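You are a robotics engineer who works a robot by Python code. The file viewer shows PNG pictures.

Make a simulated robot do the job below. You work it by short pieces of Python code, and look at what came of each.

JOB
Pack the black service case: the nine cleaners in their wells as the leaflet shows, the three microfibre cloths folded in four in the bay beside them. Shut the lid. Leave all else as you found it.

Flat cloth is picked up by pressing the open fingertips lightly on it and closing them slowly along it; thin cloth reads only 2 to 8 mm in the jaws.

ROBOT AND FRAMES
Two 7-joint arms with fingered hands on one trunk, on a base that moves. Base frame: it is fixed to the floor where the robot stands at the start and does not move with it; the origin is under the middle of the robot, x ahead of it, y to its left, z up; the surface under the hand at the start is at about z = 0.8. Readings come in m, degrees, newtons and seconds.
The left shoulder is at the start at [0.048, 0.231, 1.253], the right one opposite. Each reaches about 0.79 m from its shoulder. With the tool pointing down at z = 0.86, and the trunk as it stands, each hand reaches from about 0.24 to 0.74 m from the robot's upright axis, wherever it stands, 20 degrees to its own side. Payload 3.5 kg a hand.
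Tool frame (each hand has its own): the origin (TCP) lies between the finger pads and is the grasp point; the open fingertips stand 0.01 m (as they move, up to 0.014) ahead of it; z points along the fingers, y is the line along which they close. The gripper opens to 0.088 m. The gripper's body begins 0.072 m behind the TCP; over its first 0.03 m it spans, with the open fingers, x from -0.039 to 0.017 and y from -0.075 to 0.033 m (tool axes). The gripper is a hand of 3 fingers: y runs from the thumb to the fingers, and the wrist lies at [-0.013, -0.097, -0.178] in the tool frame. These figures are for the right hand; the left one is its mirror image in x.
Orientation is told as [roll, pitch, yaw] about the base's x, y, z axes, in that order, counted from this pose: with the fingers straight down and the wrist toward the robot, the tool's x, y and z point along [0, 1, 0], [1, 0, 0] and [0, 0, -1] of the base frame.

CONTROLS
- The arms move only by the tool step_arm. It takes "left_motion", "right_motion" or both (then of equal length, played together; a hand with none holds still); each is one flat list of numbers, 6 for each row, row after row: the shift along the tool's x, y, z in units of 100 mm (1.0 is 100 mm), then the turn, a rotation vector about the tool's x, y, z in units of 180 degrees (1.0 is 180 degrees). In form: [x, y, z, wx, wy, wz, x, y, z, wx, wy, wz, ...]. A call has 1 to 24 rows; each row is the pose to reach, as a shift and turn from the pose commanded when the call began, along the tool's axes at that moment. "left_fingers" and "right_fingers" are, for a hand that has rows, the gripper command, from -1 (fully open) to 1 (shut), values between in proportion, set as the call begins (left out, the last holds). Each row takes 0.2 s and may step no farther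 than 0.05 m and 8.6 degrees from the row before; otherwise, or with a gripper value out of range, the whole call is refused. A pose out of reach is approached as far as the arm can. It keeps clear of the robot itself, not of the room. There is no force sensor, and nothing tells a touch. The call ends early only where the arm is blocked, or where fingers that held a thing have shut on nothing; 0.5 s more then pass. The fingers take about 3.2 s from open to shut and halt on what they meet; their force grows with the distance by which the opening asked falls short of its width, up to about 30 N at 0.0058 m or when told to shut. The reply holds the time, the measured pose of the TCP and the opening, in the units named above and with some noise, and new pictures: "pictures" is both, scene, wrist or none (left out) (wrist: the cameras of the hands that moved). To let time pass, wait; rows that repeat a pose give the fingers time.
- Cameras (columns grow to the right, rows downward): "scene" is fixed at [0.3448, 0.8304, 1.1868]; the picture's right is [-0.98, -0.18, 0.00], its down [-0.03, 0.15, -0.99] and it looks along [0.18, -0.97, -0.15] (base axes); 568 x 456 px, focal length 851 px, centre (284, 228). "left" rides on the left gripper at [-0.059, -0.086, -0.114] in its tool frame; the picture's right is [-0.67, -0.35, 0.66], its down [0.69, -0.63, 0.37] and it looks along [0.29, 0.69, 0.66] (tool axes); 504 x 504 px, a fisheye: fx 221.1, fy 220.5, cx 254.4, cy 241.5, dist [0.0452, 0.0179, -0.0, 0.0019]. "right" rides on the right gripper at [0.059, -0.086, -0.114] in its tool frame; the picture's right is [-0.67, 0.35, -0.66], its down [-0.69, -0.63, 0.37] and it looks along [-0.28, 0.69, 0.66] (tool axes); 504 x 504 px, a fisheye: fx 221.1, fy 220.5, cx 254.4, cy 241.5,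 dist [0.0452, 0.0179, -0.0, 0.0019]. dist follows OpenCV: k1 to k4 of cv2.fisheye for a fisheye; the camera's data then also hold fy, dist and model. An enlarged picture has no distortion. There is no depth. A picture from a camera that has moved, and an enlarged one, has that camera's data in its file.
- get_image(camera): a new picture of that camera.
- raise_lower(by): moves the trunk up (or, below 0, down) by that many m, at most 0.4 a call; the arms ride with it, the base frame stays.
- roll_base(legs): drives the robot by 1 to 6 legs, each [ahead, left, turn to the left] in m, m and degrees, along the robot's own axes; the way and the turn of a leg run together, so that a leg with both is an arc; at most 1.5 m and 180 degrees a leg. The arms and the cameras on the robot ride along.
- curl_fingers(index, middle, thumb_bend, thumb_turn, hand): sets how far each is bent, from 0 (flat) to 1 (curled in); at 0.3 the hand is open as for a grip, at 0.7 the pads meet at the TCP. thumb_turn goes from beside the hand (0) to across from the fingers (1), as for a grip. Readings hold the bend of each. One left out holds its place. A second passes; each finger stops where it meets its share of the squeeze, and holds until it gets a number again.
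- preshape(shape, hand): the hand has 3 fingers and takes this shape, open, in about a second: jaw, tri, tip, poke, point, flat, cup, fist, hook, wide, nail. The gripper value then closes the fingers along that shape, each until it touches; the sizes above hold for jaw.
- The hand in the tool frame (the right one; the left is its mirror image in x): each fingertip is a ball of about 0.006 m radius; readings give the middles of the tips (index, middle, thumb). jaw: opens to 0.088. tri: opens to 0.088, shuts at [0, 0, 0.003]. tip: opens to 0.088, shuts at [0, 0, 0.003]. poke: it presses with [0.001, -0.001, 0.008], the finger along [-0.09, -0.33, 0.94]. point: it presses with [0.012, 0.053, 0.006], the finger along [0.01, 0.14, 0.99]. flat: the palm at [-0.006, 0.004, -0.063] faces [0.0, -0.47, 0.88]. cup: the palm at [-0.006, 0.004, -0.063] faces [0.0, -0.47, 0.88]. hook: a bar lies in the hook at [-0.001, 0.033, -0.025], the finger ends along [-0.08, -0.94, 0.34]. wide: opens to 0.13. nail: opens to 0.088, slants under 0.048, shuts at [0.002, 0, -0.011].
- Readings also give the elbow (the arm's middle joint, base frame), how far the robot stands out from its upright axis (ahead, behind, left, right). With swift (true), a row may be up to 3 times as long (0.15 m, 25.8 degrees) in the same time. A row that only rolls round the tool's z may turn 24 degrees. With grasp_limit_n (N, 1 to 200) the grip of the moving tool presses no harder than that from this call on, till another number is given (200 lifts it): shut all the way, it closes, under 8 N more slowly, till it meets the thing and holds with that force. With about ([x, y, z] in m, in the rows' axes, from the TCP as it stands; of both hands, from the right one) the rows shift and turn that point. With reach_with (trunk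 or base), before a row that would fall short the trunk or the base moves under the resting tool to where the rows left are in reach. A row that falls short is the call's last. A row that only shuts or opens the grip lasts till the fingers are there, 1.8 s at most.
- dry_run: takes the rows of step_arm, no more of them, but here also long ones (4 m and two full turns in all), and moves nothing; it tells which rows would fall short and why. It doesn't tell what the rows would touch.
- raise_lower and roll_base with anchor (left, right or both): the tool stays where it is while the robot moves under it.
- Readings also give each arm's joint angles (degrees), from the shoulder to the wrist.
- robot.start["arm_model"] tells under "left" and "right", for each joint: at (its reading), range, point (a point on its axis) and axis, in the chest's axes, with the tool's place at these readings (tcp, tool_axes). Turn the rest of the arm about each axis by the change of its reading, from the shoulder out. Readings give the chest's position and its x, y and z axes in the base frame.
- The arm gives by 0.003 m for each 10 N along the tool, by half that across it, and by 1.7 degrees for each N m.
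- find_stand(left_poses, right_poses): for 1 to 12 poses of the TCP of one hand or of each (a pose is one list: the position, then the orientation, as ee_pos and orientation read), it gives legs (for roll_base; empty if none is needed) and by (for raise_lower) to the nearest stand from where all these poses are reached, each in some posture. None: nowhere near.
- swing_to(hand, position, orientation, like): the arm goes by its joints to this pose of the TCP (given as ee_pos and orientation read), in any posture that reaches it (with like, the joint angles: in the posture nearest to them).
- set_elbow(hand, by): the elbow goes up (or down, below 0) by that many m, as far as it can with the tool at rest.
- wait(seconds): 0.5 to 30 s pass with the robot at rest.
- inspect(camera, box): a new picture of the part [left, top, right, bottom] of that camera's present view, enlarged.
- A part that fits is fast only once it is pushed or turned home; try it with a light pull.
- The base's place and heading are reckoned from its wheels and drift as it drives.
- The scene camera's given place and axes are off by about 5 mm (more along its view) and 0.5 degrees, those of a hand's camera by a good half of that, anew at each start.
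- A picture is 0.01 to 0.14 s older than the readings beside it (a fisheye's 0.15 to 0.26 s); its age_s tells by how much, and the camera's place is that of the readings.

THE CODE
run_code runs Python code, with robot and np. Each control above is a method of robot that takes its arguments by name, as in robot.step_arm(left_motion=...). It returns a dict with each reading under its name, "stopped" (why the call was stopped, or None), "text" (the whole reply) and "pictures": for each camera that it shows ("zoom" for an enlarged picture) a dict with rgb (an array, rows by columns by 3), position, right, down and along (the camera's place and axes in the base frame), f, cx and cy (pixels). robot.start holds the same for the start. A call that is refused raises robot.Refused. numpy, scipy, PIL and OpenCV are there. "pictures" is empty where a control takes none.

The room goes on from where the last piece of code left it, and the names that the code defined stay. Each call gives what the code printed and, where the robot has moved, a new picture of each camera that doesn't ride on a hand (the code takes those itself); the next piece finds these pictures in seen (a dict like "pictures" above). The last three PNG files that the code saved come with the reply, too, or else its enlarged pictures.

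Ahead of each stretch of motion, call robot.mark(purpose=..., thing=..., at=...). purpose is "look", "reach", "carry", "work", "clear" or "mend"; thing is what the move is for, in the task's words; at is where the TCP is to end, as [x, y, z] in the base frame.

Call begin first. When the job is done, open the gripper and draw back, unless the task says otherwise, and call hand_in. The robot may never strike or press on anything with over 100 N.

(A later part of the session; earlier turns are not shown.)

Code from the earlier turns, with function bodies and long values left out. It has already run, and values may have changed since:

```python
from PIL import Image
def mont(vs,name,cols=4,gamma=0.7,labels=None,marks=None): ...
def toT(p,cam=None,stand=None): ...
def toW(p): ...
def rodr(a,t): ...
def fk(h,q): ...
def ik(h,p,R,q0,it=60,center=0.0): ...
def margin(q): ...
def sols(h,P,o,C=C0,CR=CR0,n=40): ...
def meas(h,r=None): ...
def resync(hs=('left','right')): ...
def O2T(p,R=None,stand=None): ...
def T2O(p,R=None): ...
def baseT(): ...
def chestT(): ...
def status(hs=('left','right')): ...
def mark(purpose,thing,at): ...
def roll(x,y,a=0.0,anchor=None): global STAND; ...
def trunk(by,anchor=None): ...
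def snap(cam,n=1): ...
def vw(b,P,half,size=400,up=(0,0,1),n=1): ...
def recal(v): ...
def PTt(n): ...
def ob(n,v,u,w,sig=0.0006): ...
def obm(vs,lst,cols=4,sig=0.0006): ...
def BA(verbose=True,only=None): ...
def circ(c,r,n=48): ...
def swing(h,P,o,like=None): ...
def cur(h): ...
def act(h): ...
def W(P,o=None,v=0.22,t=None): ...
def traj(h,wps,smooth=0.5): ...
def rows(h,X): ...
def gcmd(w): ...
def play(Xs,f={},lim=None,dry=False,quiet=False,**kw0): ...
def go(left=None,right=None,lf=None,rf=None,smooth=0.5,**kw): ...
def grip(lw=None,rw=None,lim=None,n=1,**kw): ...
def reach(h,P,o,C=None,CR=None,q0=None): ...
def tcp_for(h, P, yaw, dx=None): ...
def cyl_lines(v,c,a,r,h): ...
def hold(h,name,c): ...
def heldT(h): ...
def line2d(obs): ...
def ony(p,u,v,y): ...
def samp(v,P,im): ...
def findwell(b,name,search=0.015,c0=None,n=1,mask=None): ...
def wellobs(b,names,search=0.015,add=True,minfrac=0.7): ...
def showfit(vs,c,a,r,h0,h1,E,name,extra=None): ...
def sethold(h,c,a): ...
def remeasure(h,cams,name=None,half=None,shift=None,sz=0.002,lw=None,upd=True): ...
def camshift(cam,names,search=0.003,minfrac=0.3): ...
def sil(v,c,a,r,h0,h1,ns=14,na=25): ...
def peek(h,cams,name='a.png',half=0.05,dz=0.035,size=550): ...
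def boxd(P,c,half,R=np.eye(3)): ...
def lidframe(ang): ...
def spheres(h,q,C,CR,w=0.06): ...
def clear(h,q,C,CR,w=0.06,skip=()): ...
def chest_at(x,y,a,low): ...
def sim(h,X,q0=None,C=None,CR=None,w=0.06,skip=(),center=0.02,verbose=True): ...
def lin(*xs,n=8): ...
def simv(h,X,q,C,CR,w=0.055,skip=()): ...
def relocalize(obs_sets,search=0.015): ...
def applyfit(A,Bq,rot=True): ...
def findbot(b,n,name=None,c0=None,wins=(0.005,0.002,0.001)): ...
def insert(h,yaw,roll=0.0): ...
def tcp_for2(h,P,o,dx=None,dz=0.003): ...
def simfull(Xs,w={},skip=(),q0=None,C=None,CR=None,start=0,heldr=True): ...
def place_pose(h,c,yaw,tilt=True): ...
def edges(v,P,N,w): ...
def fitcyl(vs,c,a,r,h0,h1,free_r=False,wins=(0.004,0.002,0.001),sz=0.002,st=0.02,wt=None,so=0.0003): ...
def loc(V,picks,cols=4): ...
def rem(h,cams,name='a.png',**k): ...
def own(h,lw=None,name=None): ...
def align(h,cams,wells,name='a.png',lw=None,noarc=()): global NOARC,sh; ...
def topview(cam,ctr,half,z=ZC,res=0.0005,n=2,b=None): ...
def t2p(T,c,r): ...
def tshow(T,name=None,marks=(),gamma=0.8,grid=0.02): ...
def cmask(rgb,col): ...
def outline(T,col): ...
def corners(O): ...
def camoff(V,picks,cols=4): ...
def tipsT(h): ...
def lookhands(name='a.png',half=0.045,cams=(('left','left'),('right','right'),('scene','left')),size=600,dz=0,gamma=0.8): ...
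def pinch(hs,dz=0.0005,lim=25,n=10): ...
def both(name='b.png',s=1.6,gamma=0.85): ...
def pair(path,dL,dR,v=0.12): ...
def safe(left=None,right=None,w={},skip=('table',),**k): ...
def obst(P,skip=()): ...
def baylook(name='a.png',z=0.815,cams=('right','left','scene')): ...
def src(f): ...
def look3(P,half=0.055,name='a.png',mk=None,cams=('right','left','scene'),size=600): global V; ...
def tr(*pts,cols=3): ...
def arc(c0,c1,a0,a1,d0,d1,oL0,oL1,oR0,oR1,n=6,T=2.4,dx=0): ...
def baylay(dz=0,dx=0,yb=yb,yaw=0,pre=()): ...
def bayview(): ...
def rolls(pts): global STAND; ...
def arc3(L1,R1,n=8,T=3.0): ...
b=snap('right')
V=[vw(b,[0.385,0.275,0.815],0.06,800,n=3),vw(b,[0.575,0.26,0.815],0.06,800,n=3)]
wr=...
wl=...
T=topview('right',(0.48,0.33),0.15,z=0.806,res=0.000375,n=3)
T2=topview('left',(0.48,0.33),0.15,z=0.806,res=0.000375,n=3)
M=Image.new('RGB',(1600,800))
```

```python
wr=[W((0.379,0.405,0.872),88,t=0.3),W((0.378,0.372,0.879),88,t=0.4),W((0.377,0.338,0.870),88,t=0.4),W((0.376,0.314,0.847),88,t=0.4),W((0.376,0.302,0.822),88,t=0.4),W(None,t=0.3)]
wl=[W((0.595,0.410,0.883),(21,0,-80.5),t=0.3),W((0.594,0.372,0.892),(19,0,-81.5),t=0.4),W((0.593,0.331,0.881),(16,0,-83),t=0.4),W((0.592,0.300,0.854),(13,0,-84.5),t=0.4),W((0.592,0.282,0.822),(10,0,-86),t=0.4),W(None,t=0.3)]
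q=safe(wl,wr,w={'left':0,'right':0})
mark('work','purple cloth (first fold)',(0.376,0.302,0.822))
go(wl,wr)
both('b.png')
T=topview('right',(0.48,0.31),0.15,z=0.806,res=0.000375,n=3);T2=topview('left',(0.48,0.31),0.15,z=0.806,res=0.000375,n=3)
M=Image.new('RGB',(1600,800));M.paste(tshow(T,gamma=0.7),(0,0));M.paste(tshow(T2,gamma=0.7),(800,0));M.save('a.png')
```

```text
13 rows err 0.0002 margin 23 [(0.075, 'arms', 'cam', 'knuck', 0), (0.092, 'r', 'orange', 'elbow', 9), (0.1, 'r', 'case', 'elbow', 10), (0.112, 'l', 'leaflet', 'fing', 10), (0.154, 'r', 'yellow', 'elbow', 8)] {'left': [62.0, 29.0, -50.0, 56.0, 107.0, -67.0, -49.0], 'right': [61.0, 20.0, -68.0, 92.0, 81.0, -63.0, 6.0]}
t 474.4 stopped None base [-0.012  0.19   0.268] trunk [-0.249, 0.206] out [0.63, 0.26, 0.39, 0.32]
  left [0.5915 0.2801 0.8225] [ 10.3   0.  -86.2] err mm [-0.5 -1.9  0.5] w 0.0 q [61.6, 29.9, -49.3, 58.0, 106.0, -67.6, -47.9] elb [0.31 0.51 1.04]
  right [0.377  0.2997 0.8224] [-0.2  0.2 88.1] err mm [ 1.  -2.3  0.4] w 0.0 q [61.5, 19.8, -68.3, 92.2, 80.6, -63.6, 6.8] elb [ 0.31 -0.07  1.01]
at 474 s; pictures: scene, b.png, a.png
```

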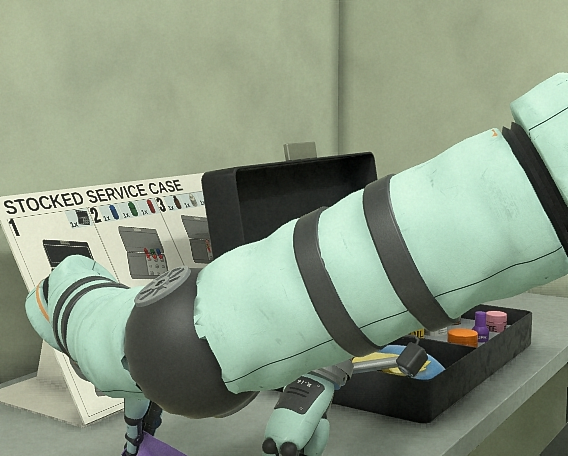

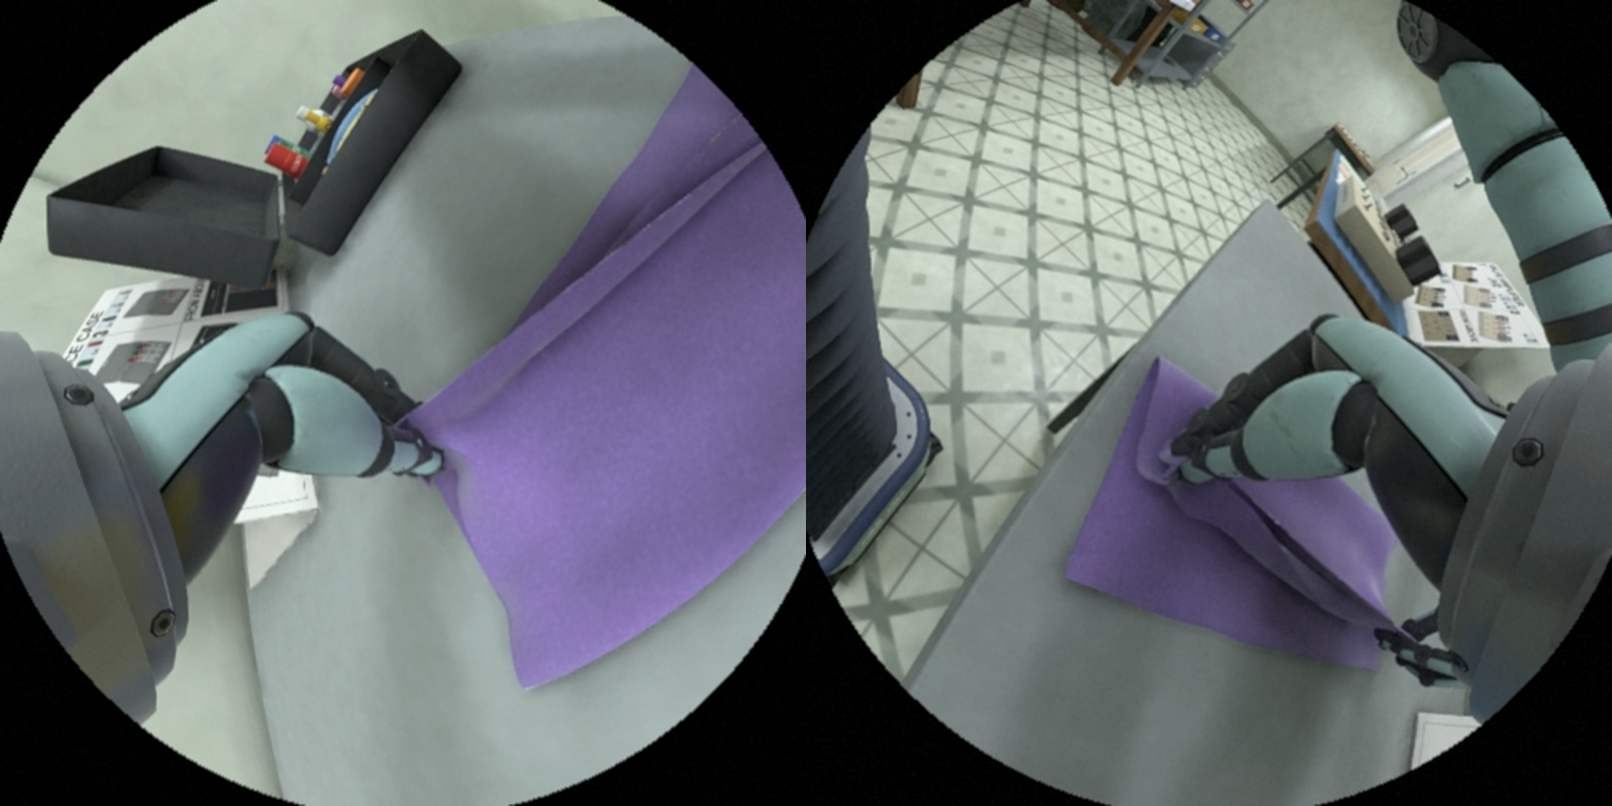

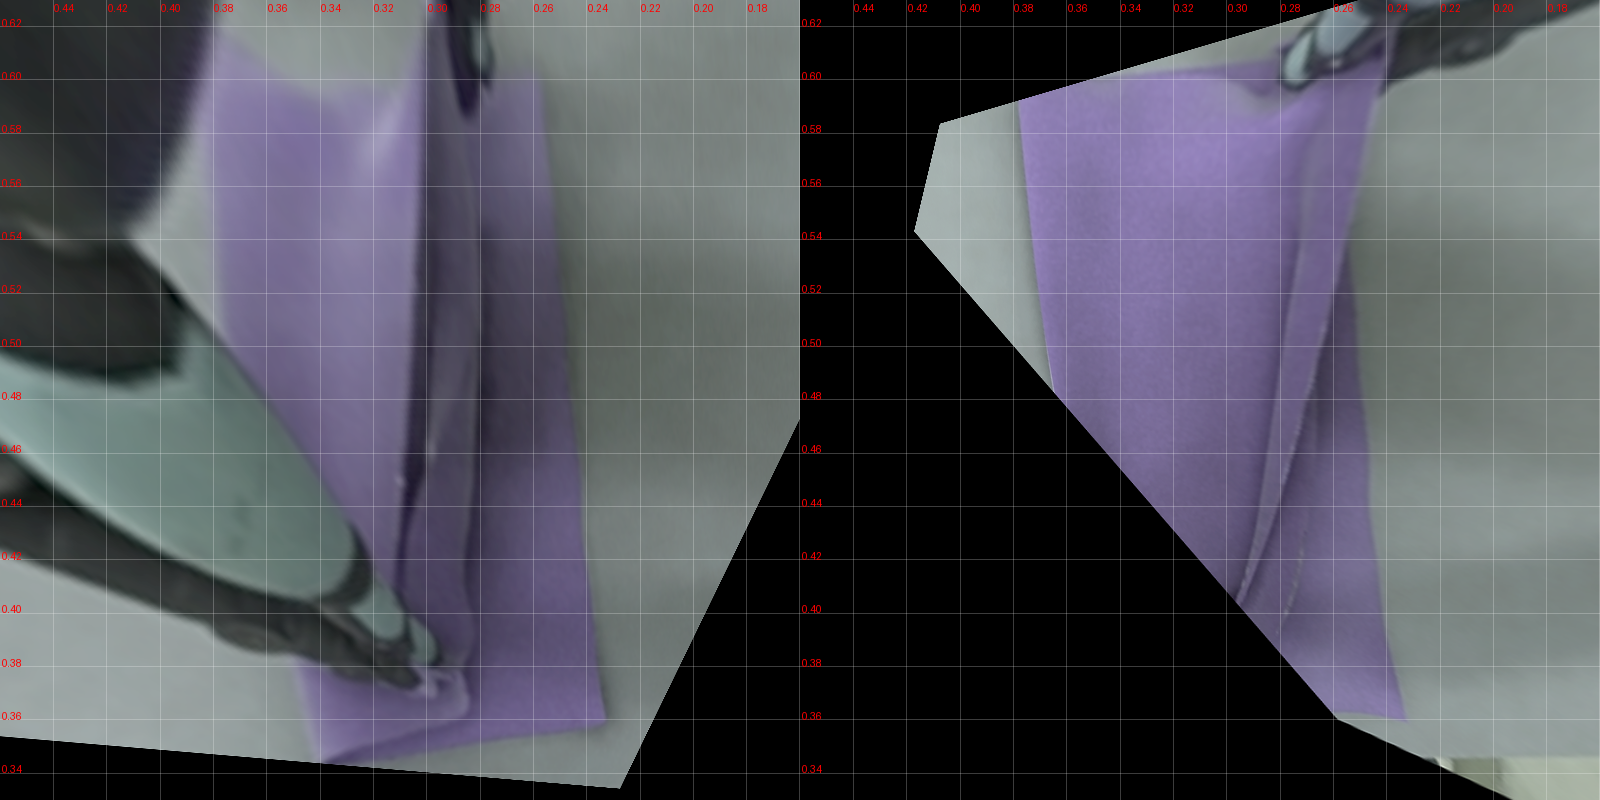

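```python
b=snap('right');bl=snap('left')
V=[vw(b,[0.385,0.30,0.818],0.04,800,n=4),vw(bl,[0.585,0.28,0.82],0.04,800,n=4)]
mont(V,'a.png',cols=2,marks=[tipsT('right'),tipsT('left')])
V=[vw(b,[0.48,0.29,0.82],0.09,800,n=4),vw(bl,[0.48,0.29,0.82],0.09,800,n=4)]
mont(V,'b.png',cols=2)
print(tipsT('right'),tipsT('left'))
```

```text
[[0.3719 0.2985 0.8199]
 [0.3872 0.3034 0.8161]
 [0.3802 0.2948 0.8194]] [[0.5857 0.2772 0.817 ]
 [0.6013 0.2799 0.82  ]
 [0.5941 0.2827 0.82  ]]
at 474 s; pictures: a.png, b.png
```

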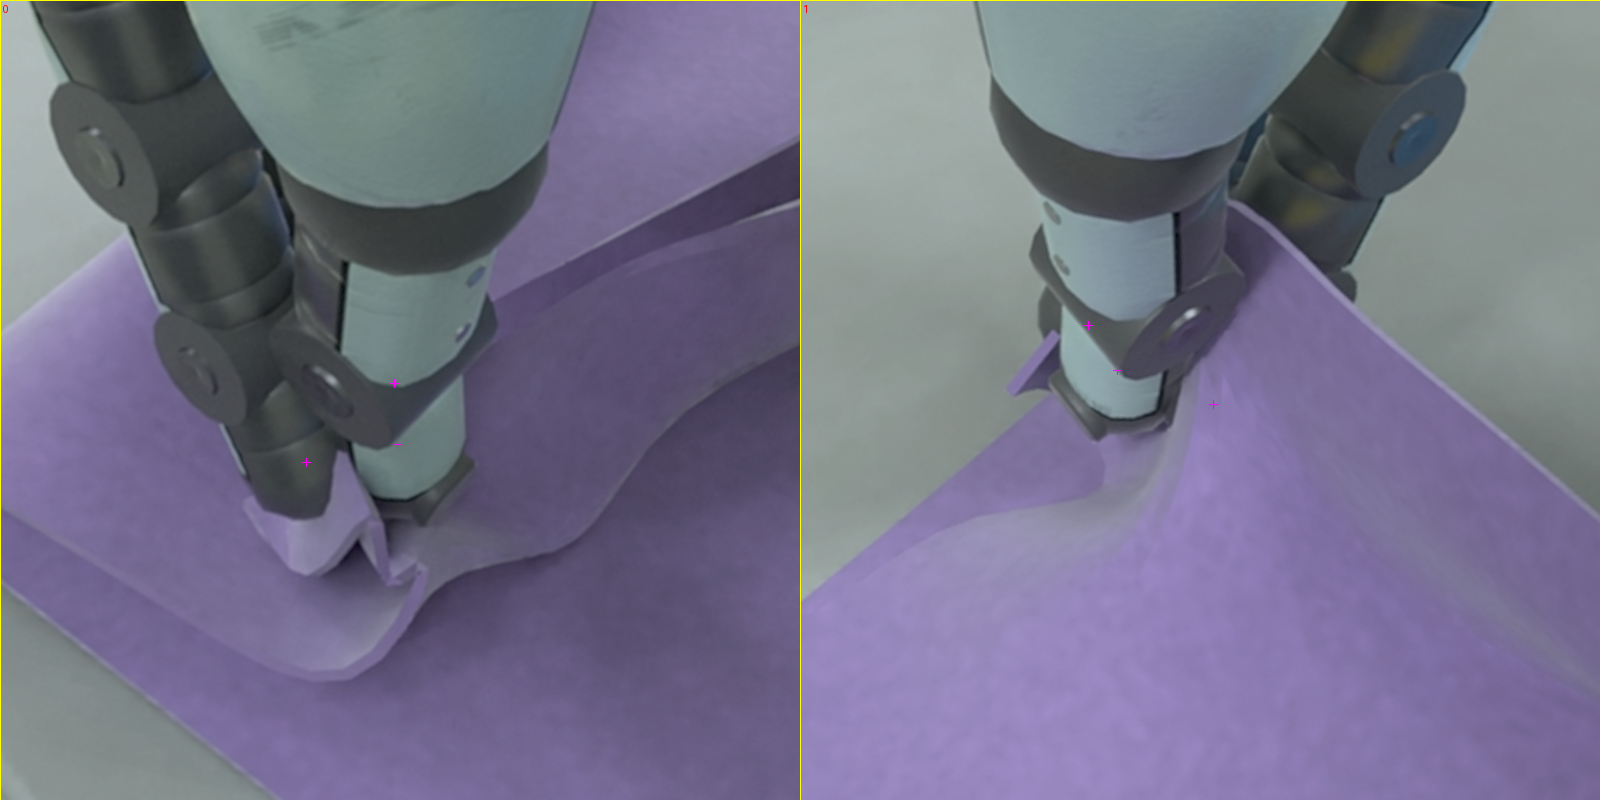

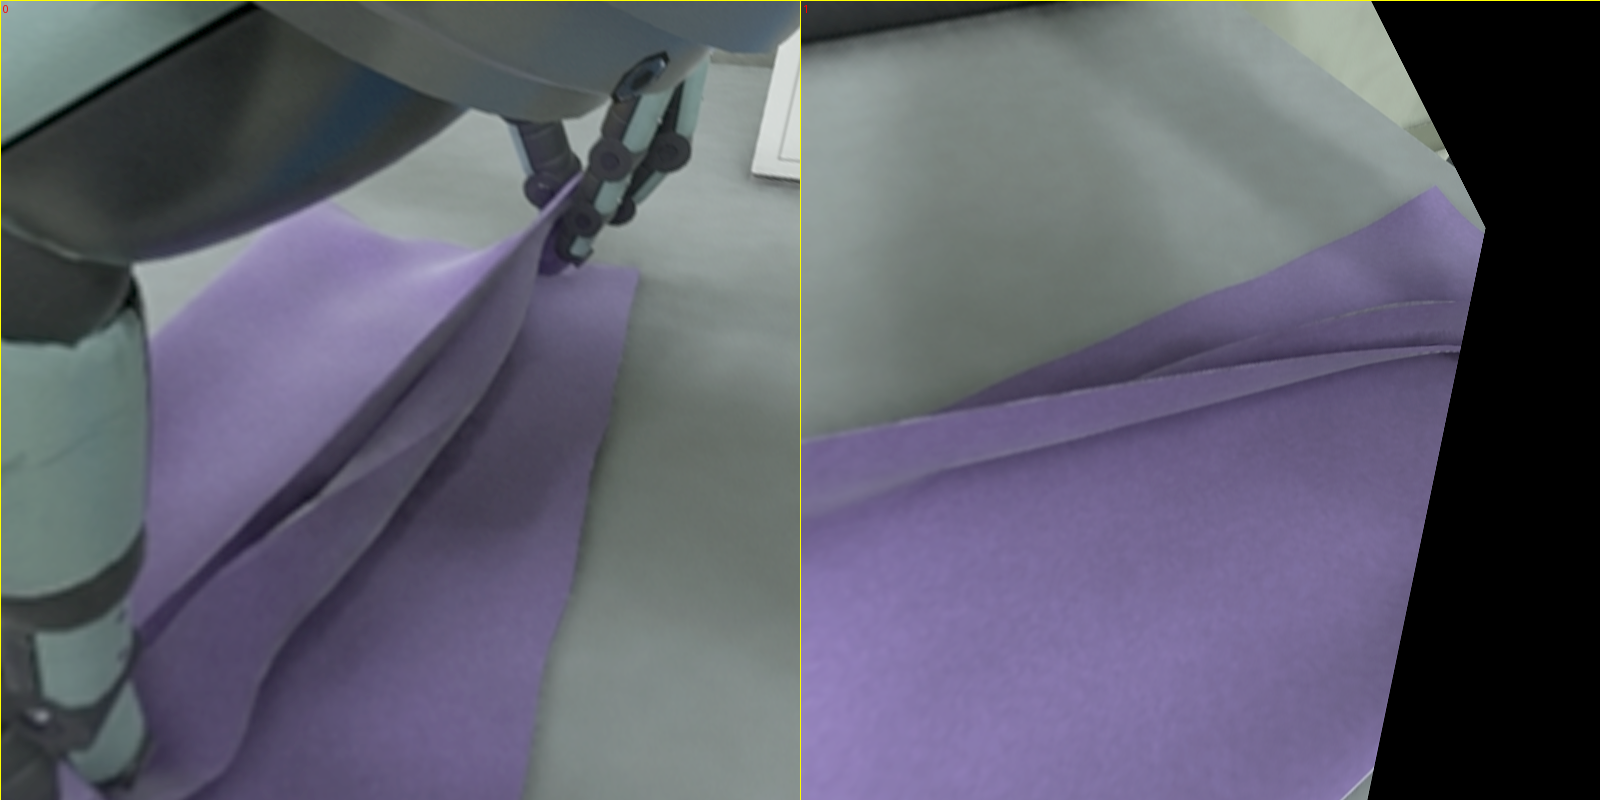

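```python
mark('clear','purple cloth (first fold)',(0.378,0.30,0.824))
wr=[W((0.378,0.299,0.825),88,t=1.0),W(None,t=0.2)]
wl=[W((0.592,0.276,0.824),(10,0,-86),t=1.0),W(None,t=0.2)]
go(wl,wr,lf=0.04,rf=0.046)
b=snap('right');bl=snap('left')
V=[vw(b,[0.39,0.295,0.818],0.055,800,n=4),vw(bl,[0.58,0.275,0.82],0.055,800,n=4)]
mont(V,'a.png',cols=2,marks=[tipsT('right'),tipsT('left')])
both('b.png')
print(tipsT('right'),tipsT('left'))
```

```text
t 477.5 stopped None base [-0.012  0.19   0.268] trunk [-0.249, 0.206] out [0.63, 0.26, 0.39, 0.32]
  left [0.5921 0.2754 0.8243] [ 10.2   0.  -86.2] err mm [ 0.1 -0.6  0.3] w 0.0394 q [62.1, 29.4, -49.5, 57.7, 105.8, -67.6, -47.3] elb [0.31 0.5  1.04]
  right [0.3784 0.2983 0.8244] [ 0.   0.2 88.1] err mm [ 0.4 -0.7 -0.6] w 0.046 q [61.7, 20.1, -68.1, 92.3, 81.2, -63.7, 6.6] elb [ 0.31 -0.08  1.02]
[[0.3745 0.3277 0.8211]
 [0.3888 0.3271 0.8204]
 [0.377  0.2677 0.8215]] [[0.5896 0.2484 0.8196]
 [0.6022 0.2501 0.8228]
 [0.5908 0.3022 0.8212]]
at 478 s; pictures: scene, a.png, b.png
```

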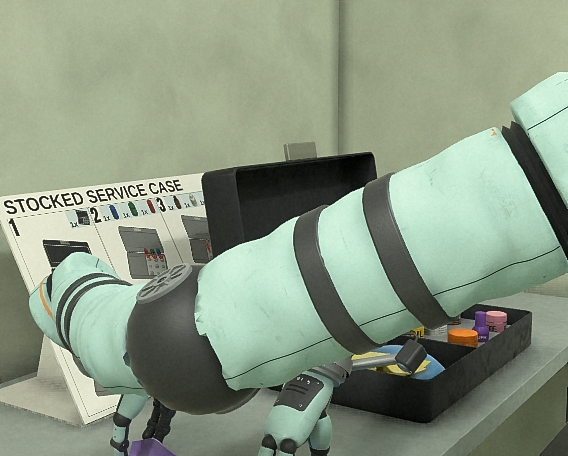

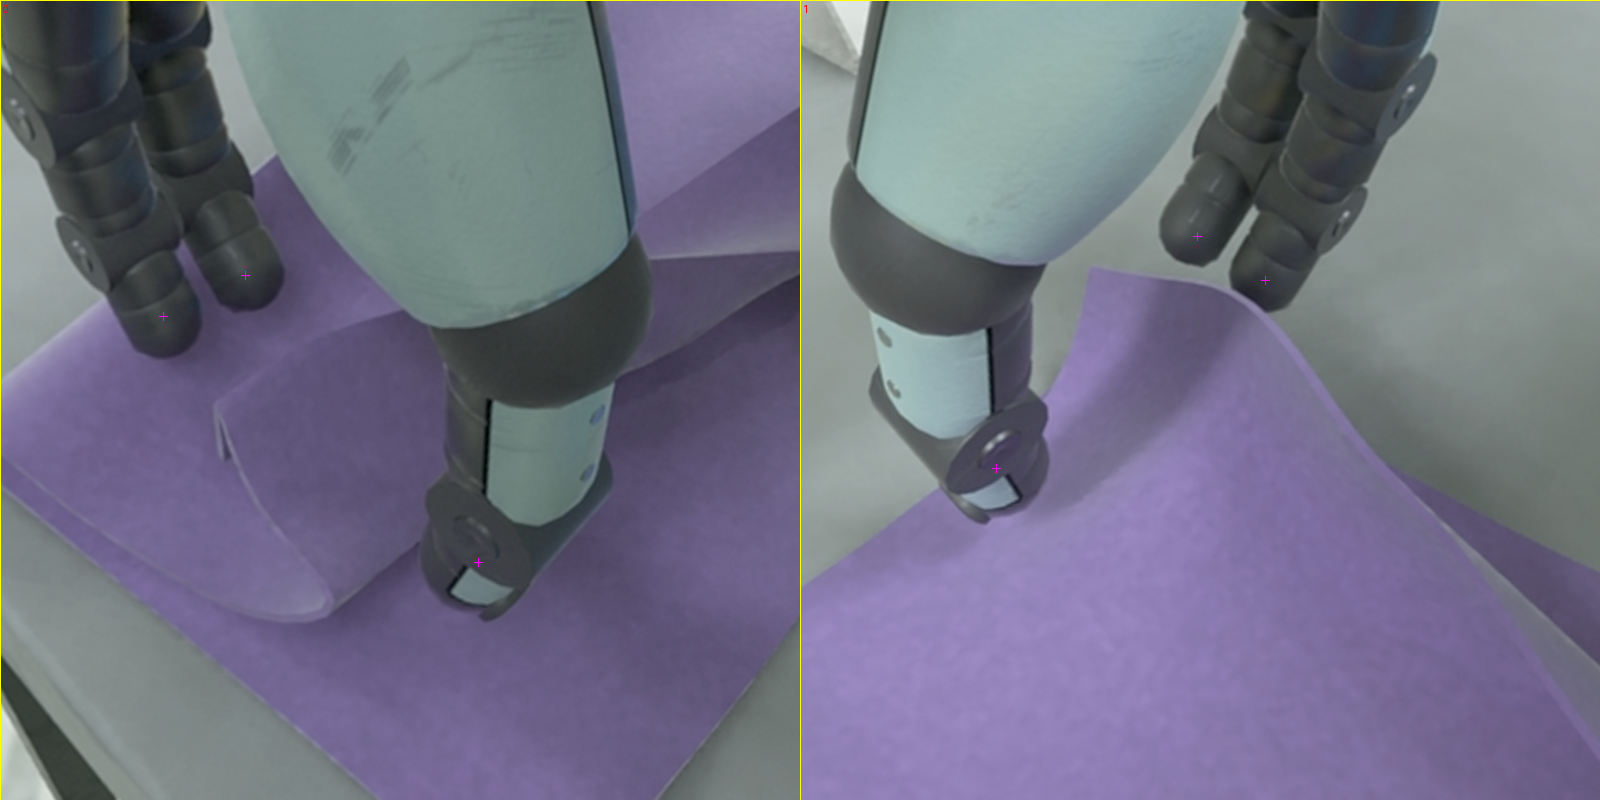

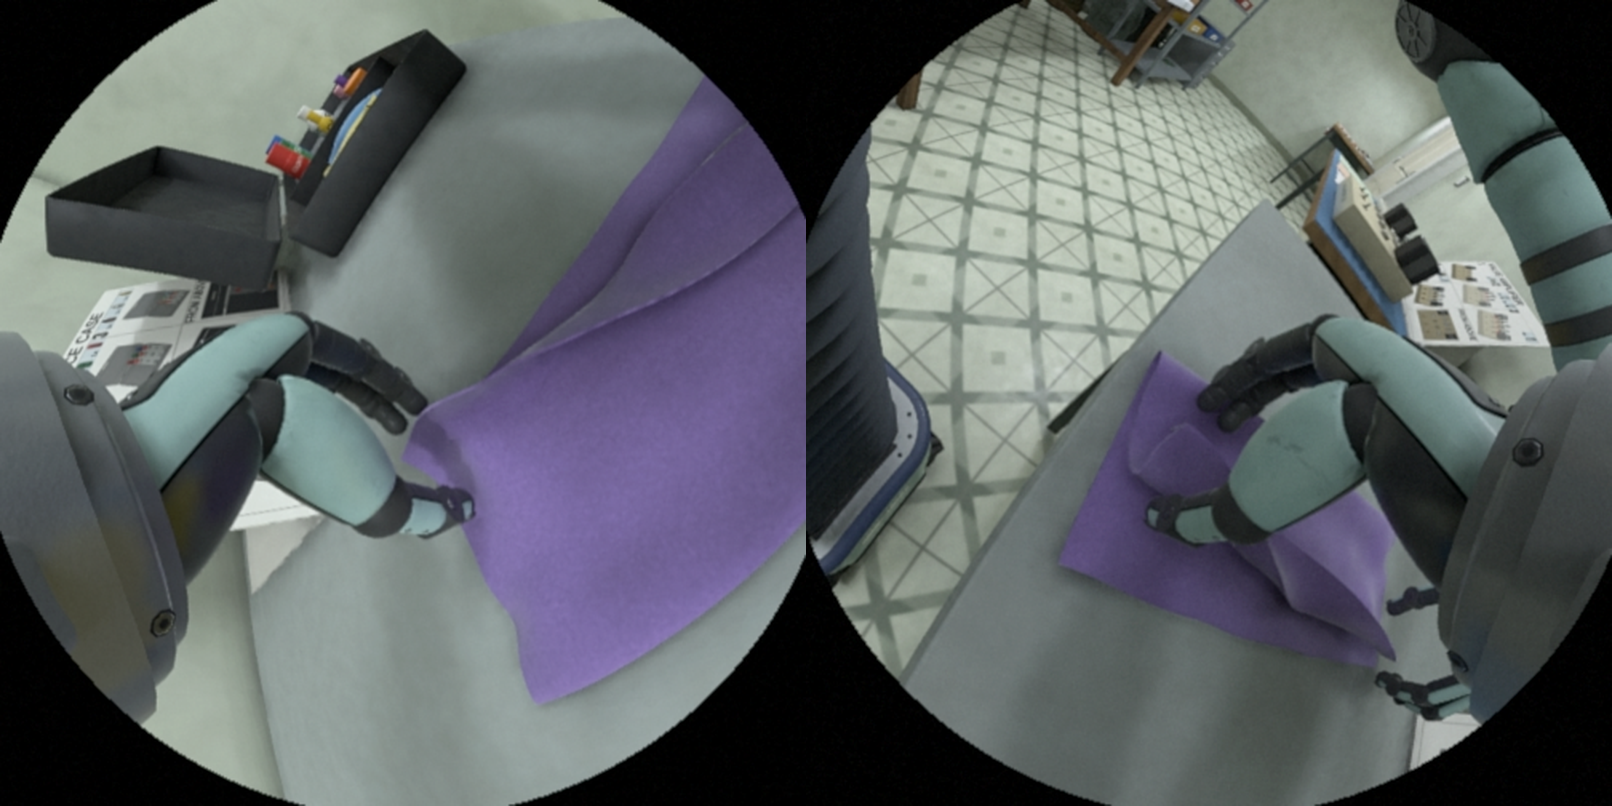

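```python
wr=[W((0.380,0.275,0.823),88,v=0.06),W((0.392,0.225,0.824),88,v=0.07),W((0.40,0.195,0.832),88,v=0.07),W((0.41,0.19,0.88),86,v=0.12),W(None,t=0.2)]
wl=[W((0.588,0.255,0.824),(10,0,-86),t=0.4),W((0.588,0.228,0.826),(10,0,-86),t=0.75),W((0.59,0.215,0.84),(10,0,-86),t=0.45),W((0.595,0.225,0.89),(12,0,-86),t=0.42),W(None,t=0.2)]
q=safe(wl,wr,w={'left':0.04,'right':0.046})
```

```text
14 rows err 0.0001 margin 39 [(0.083, 'r', 'orange', 'elbow', 1), (0.088, 'arms', 'cam', 'knuck', 5), (0.093, 'r', 'purple', 'elbow', 8), (0.101, 'r', 'case', 'elbow', 0), (0.105, 'l', 'leaflet', 'fing', 0)] {'left': [69.0, 28.0, -52.0, 63.0, 103.0, -69.0, -35.0], 'right': [62.0, 40.0, -62.0, 105.0, 95.0, -66.0, 1.0]}
at 478 s; pictures: none, as the robot has not moved
```

```python
mark('work','purple cloth (smooth the first fold)',(0.41,0.19,0.88))
go(wl,wr)
both('b.png')
T=topview('right',(0.48,0.29),0.15,z=0.808,res=0.000375,n=3);T2=topview('left',(0.48,0.29),0.15,z=0.808,res=0.000375,n=3)
M=Image.new('RGB',(1600,800));M.paste(tshow(T,gamma=0.7),(0,0));M.paste(tshow(T2,gamma=0.7),(800,0));M.save('a.png')
```

```text
t 481.0 stopped None base [-0.012  0.19   0.268] trunk [-0.249, 0.206] out [0.63, 0.26, 0.38, 0.43]
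  left [0.5949 0.2245 0.8903] [ 11.8   0.1 -86.2] err mm [-0.1 -0.5  0.3] w 0.0394 q [69.5, 29.1, -52.7, 63.6, 104.3, -68.7, -35.1] elb [0.33 0.49 1.07]
  right [0.4107 0.1893 0.8795] [ 0.  -0.1 86.2] err mm [ 0.7 -0.7 -0.5] w 0.046 q [62.5, 40.4, -62.6, 105.1, 94.9, -65.7, 1.5] elb [ 0.3  -0.17  1.06]
at 481 s; pictures: scene, b.png, a.png
```

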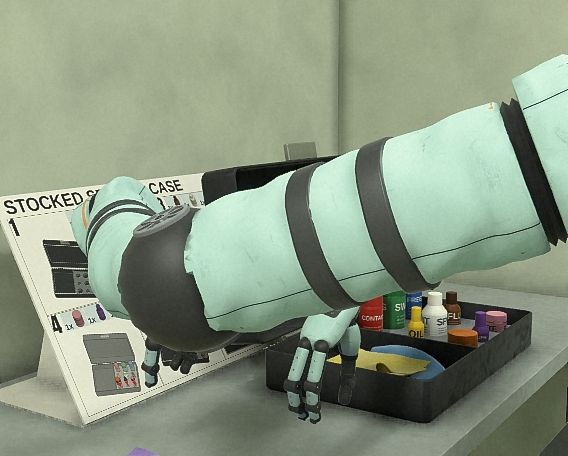

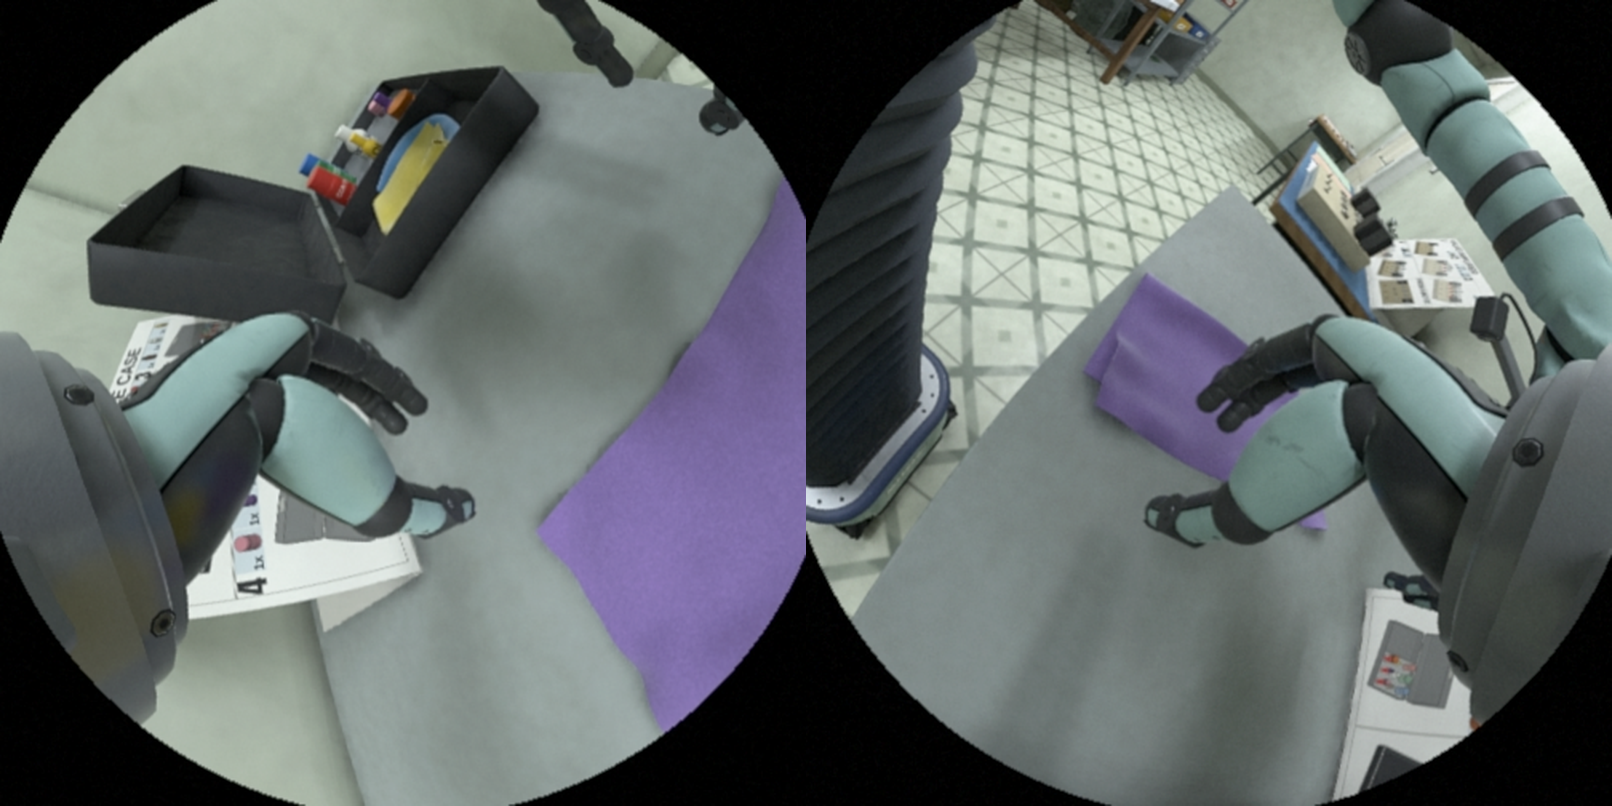

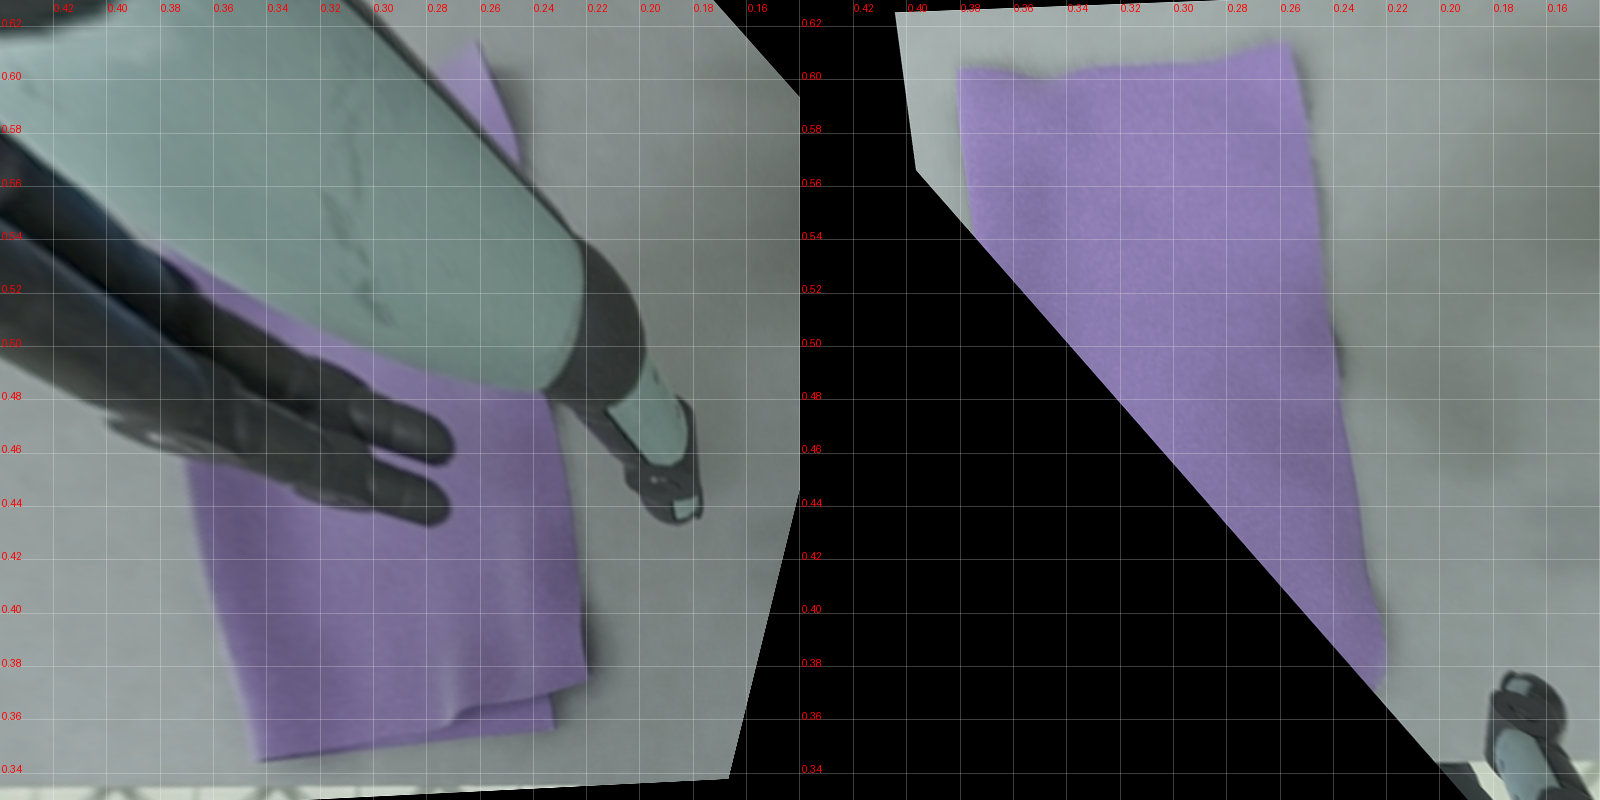

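```python
wl=[W((0.58,0.32,0.92),(8,0,-84),v=0.2),W((0.50,0.52,0.93),(0,0,-75),v=0.2),W(None,t=0.3)]
wr=[W((0.42,0.20,0.885),70,t=0.45),W((0.46,0.26,0.885),30,t=1.05),W((0.481,0.301,0.865),8,t=0.65),W(None,t=0.3)]
q=safe(wl,wr,w={'left':0.04,'right':0.044})
```

```text
15 rows err 0.0001 margin 29 [(0.099, 'arms', 'cam', 'knuck', 0), (0.103, 'r', 'purple', 'elbow', 5), (0.105, 'r', 'orange', 'elbow', 9), (0.114, 'r', 'case', 'elbow', 10), (0.115, 'r', 'yellow', 'elbow', 3)] {'left': [49.0, 70.0, -40.0, 83.0, 135.0, -83.0, -38.0], 'right': [68.0, 8.0, -65.0, 82.0, 55.0, -101.0, 105.0]}
at 481 s; pictures: none, as the robot has not moved
```

```python
wl=[W((0.58,0.32,0.92),(8,0,-82),v=0.2),W((0.52,0.51,0.93),(0,0,-68),v=0.2),W(None,t=0.3)]
q=safe(wl,wr,w={'left':0.04,'right':0.044})
mark('reach','purple cloth (second fold)',(0.481,0.301,0.811))
go(wl,wr,rf=0.044)
both('b.png')
T=topview('right',(0.48,0.30),0.15,z=0.808,res=0.000375,n=3);T2=topview('left',(0.48,0.30),0.15,z=0.808,res=0.000375,n=3)
M=Image.new('RGB',(1600,800));M.paste(tshow(T,gamma=0.7,marks=[(0.481,0.301)]),(0,0));M.paste(tshow(T2,gamma=0.7,marks=[(0.481,0.301)]),(800,0));M.save('a.png')
```

```text
15 rows err 0.0001 margin 31 [(0.098, 'arms', 'cam', 'knuck', 0), (0.103, 'r', 'purple', 'elbow', 5), (0.105, 'r', 'orange', 'elbow', 9), (0.114, 'r', 'case', 'elbow', 10), (0.115, 'r', 'yellow', 'elbow', 3)] {'left': [51.0, 68.0, -41.0, 82.0, 130.0, -78.0, -32.0], 'right': [68.0, 8.0, -65.0, 82.0, 55.0, -101.0, 105.0]}
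t 485.1 stopped None base [-0.012  0.19   0.268] trunk [-0.249, 0.206] out [0.57, 0.26, 0.56, 0.3]
  left [0.5199 0.5094 0.9299] [  0.    0.1 -68. ] err mm [-0.1 -0.6 -0.1] w 0.0394 q [50.1, 68.3, -39.4, 82.7, 128.8, -79.1, -31.0] elb [0.21 0.68 1.11]
  right [0.4819 0.3001 0.8649] [0.1 0.2 8.3] err mm [ 0.9 -0.9 -0.1] w 0.0445 q [67.5, 8.2, -64.1, 83.0, 54.5, -101.8, 104.0] elb [ 0.31 -0.01  1.03]
at 485 s; pictures: scene, b.png, a.png
```

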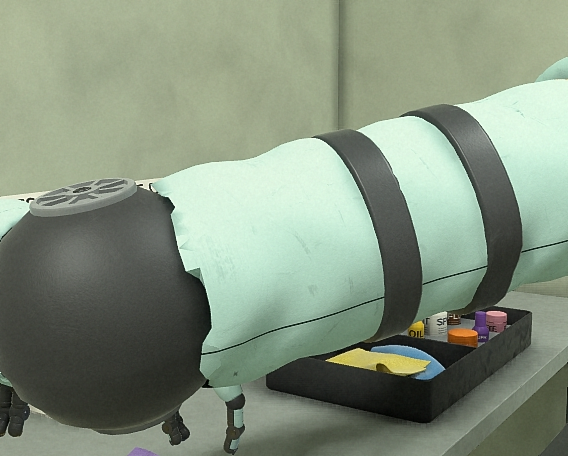

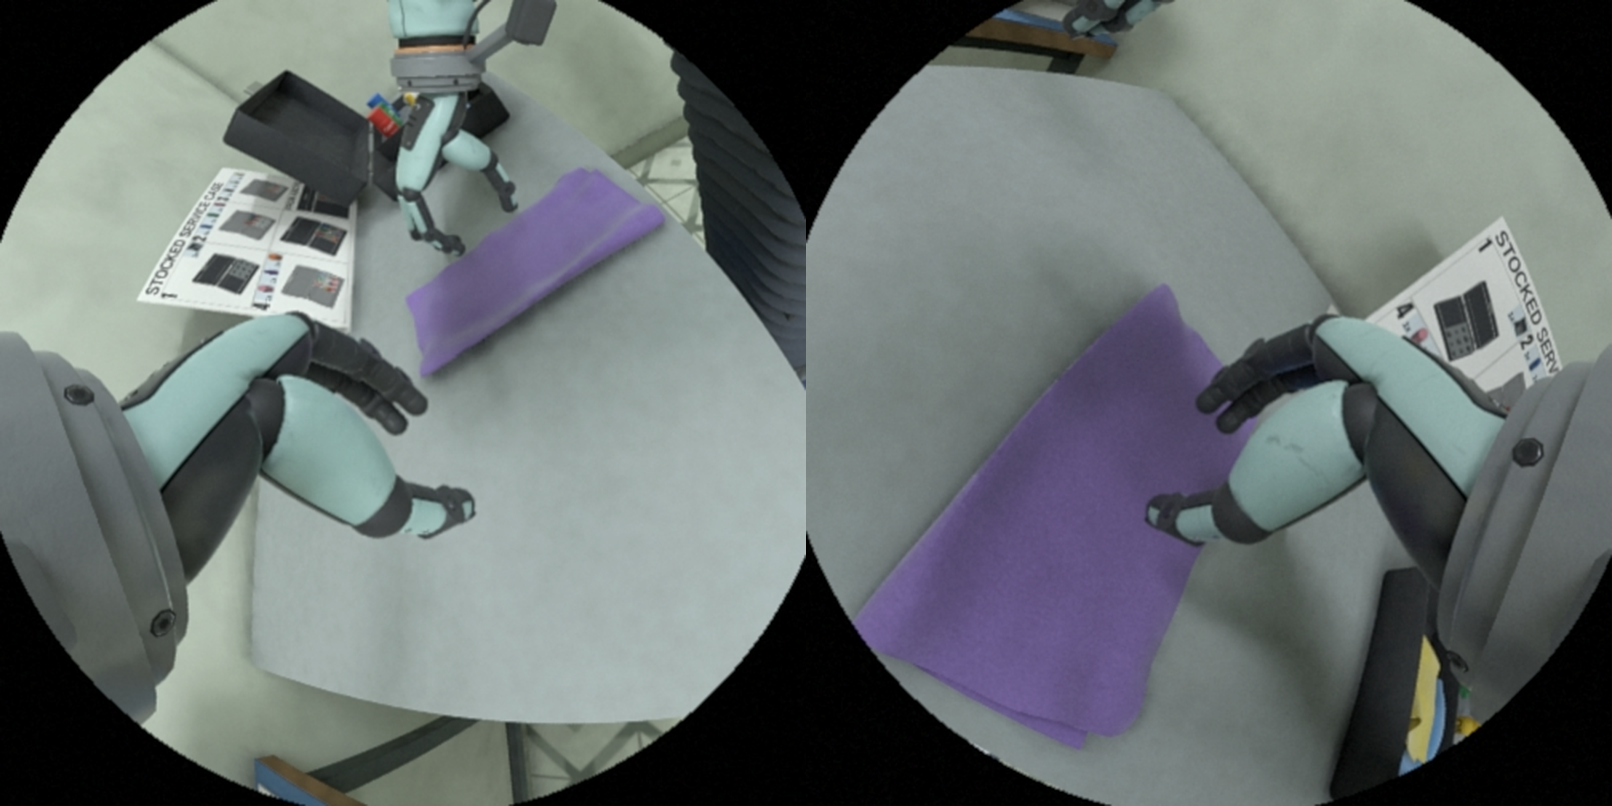

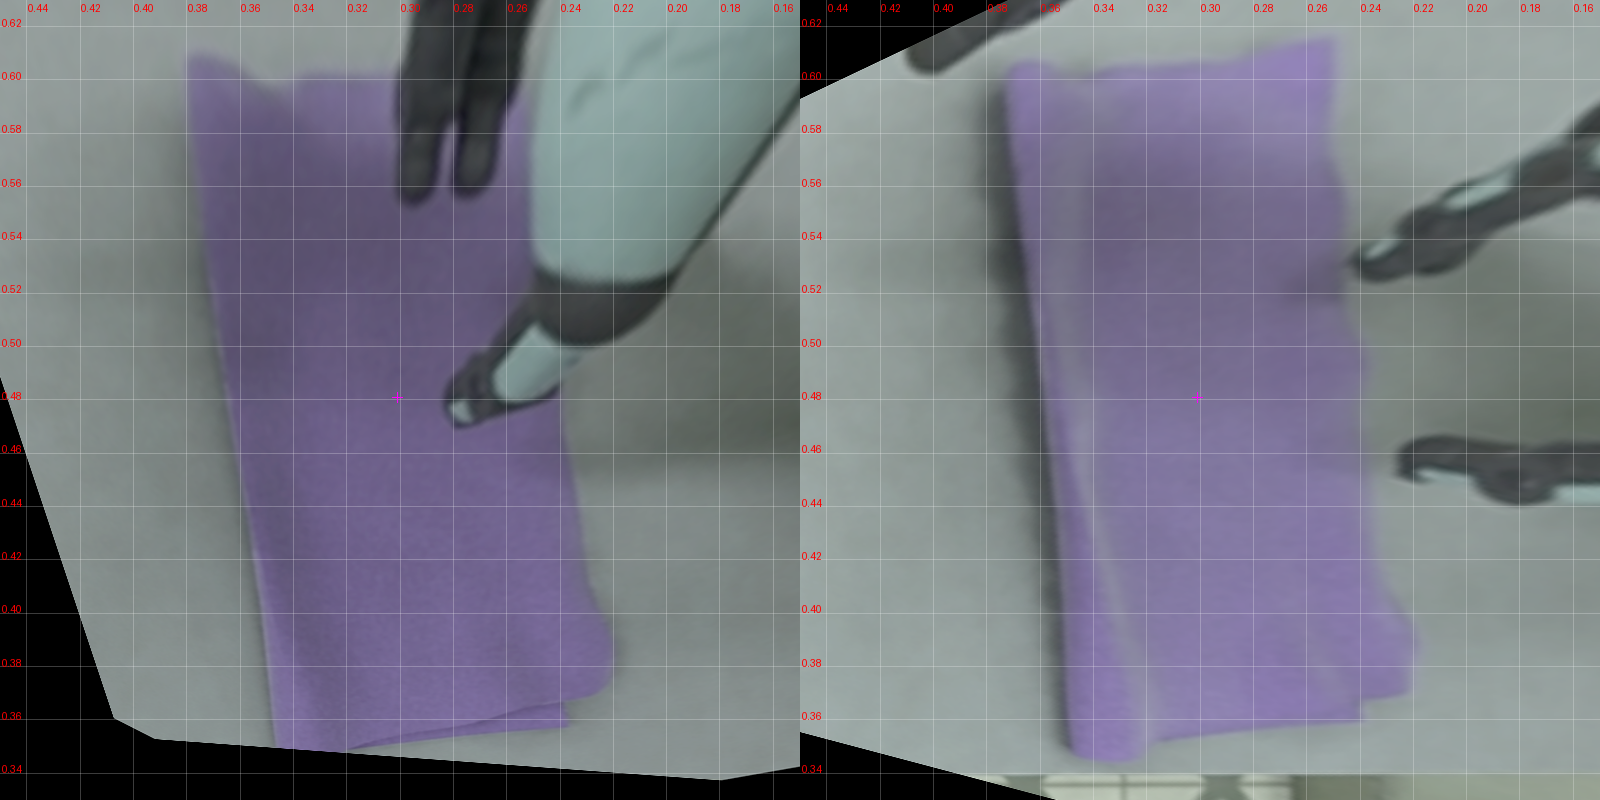

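```python
go(None,[W((0.480,0.304,0.83),7,v=0.08),W((0.480,0.304,0.810),7,v=0.04),W(None,t=0.3)])
print(tipsT('right'))
pinch(['right'])
look3((0.48,0.303,0.815),0.07,'a.png',cams=('right','left'),size=800)
```

```text
t 487.3 stopped None base [-0.012  0.19   0.268] trunk [-0.249, 0.206] out [0.57, 0.26, 0.55, 0.3]
  right [0.481  0.3032 0.811 ] [ 0.1 -0.1  7.1] err mm [ 1.  -0.8  1. ] w 0.0445 q [64.2, 5.5, -68.2, 75.8, 46.7, -93.1, 103.0] elb [0.3  0.   1.01]
[[0.5077 0.3115 0.8078]
 [0.5095 0.298  0.8079]
 [0.4523 0.299  0.808 ]]
t 491.6 stopped None base [-0.012  0.19   0.268] trunk [-0.249, 0.206] out [0.57, 0.26, 0.55, 0.3]
  right [0.4802 0.3035 0.8122] [0.1 0.  7.2] err mm [ 0.2 -0.5  1.7] w 0.0 q [64.2, 5.6, -68.1, 76.1, 47.0, -93.4, 103.1] elb [0.3  0.   1.01]
[[[0.0043, 0.0011, 0.0038], [-0.0099, 0.0025, 0.0028], [-0.0001, -0.0109, 0.0022]]]
at 492 s; pictures: scene, a.png
```

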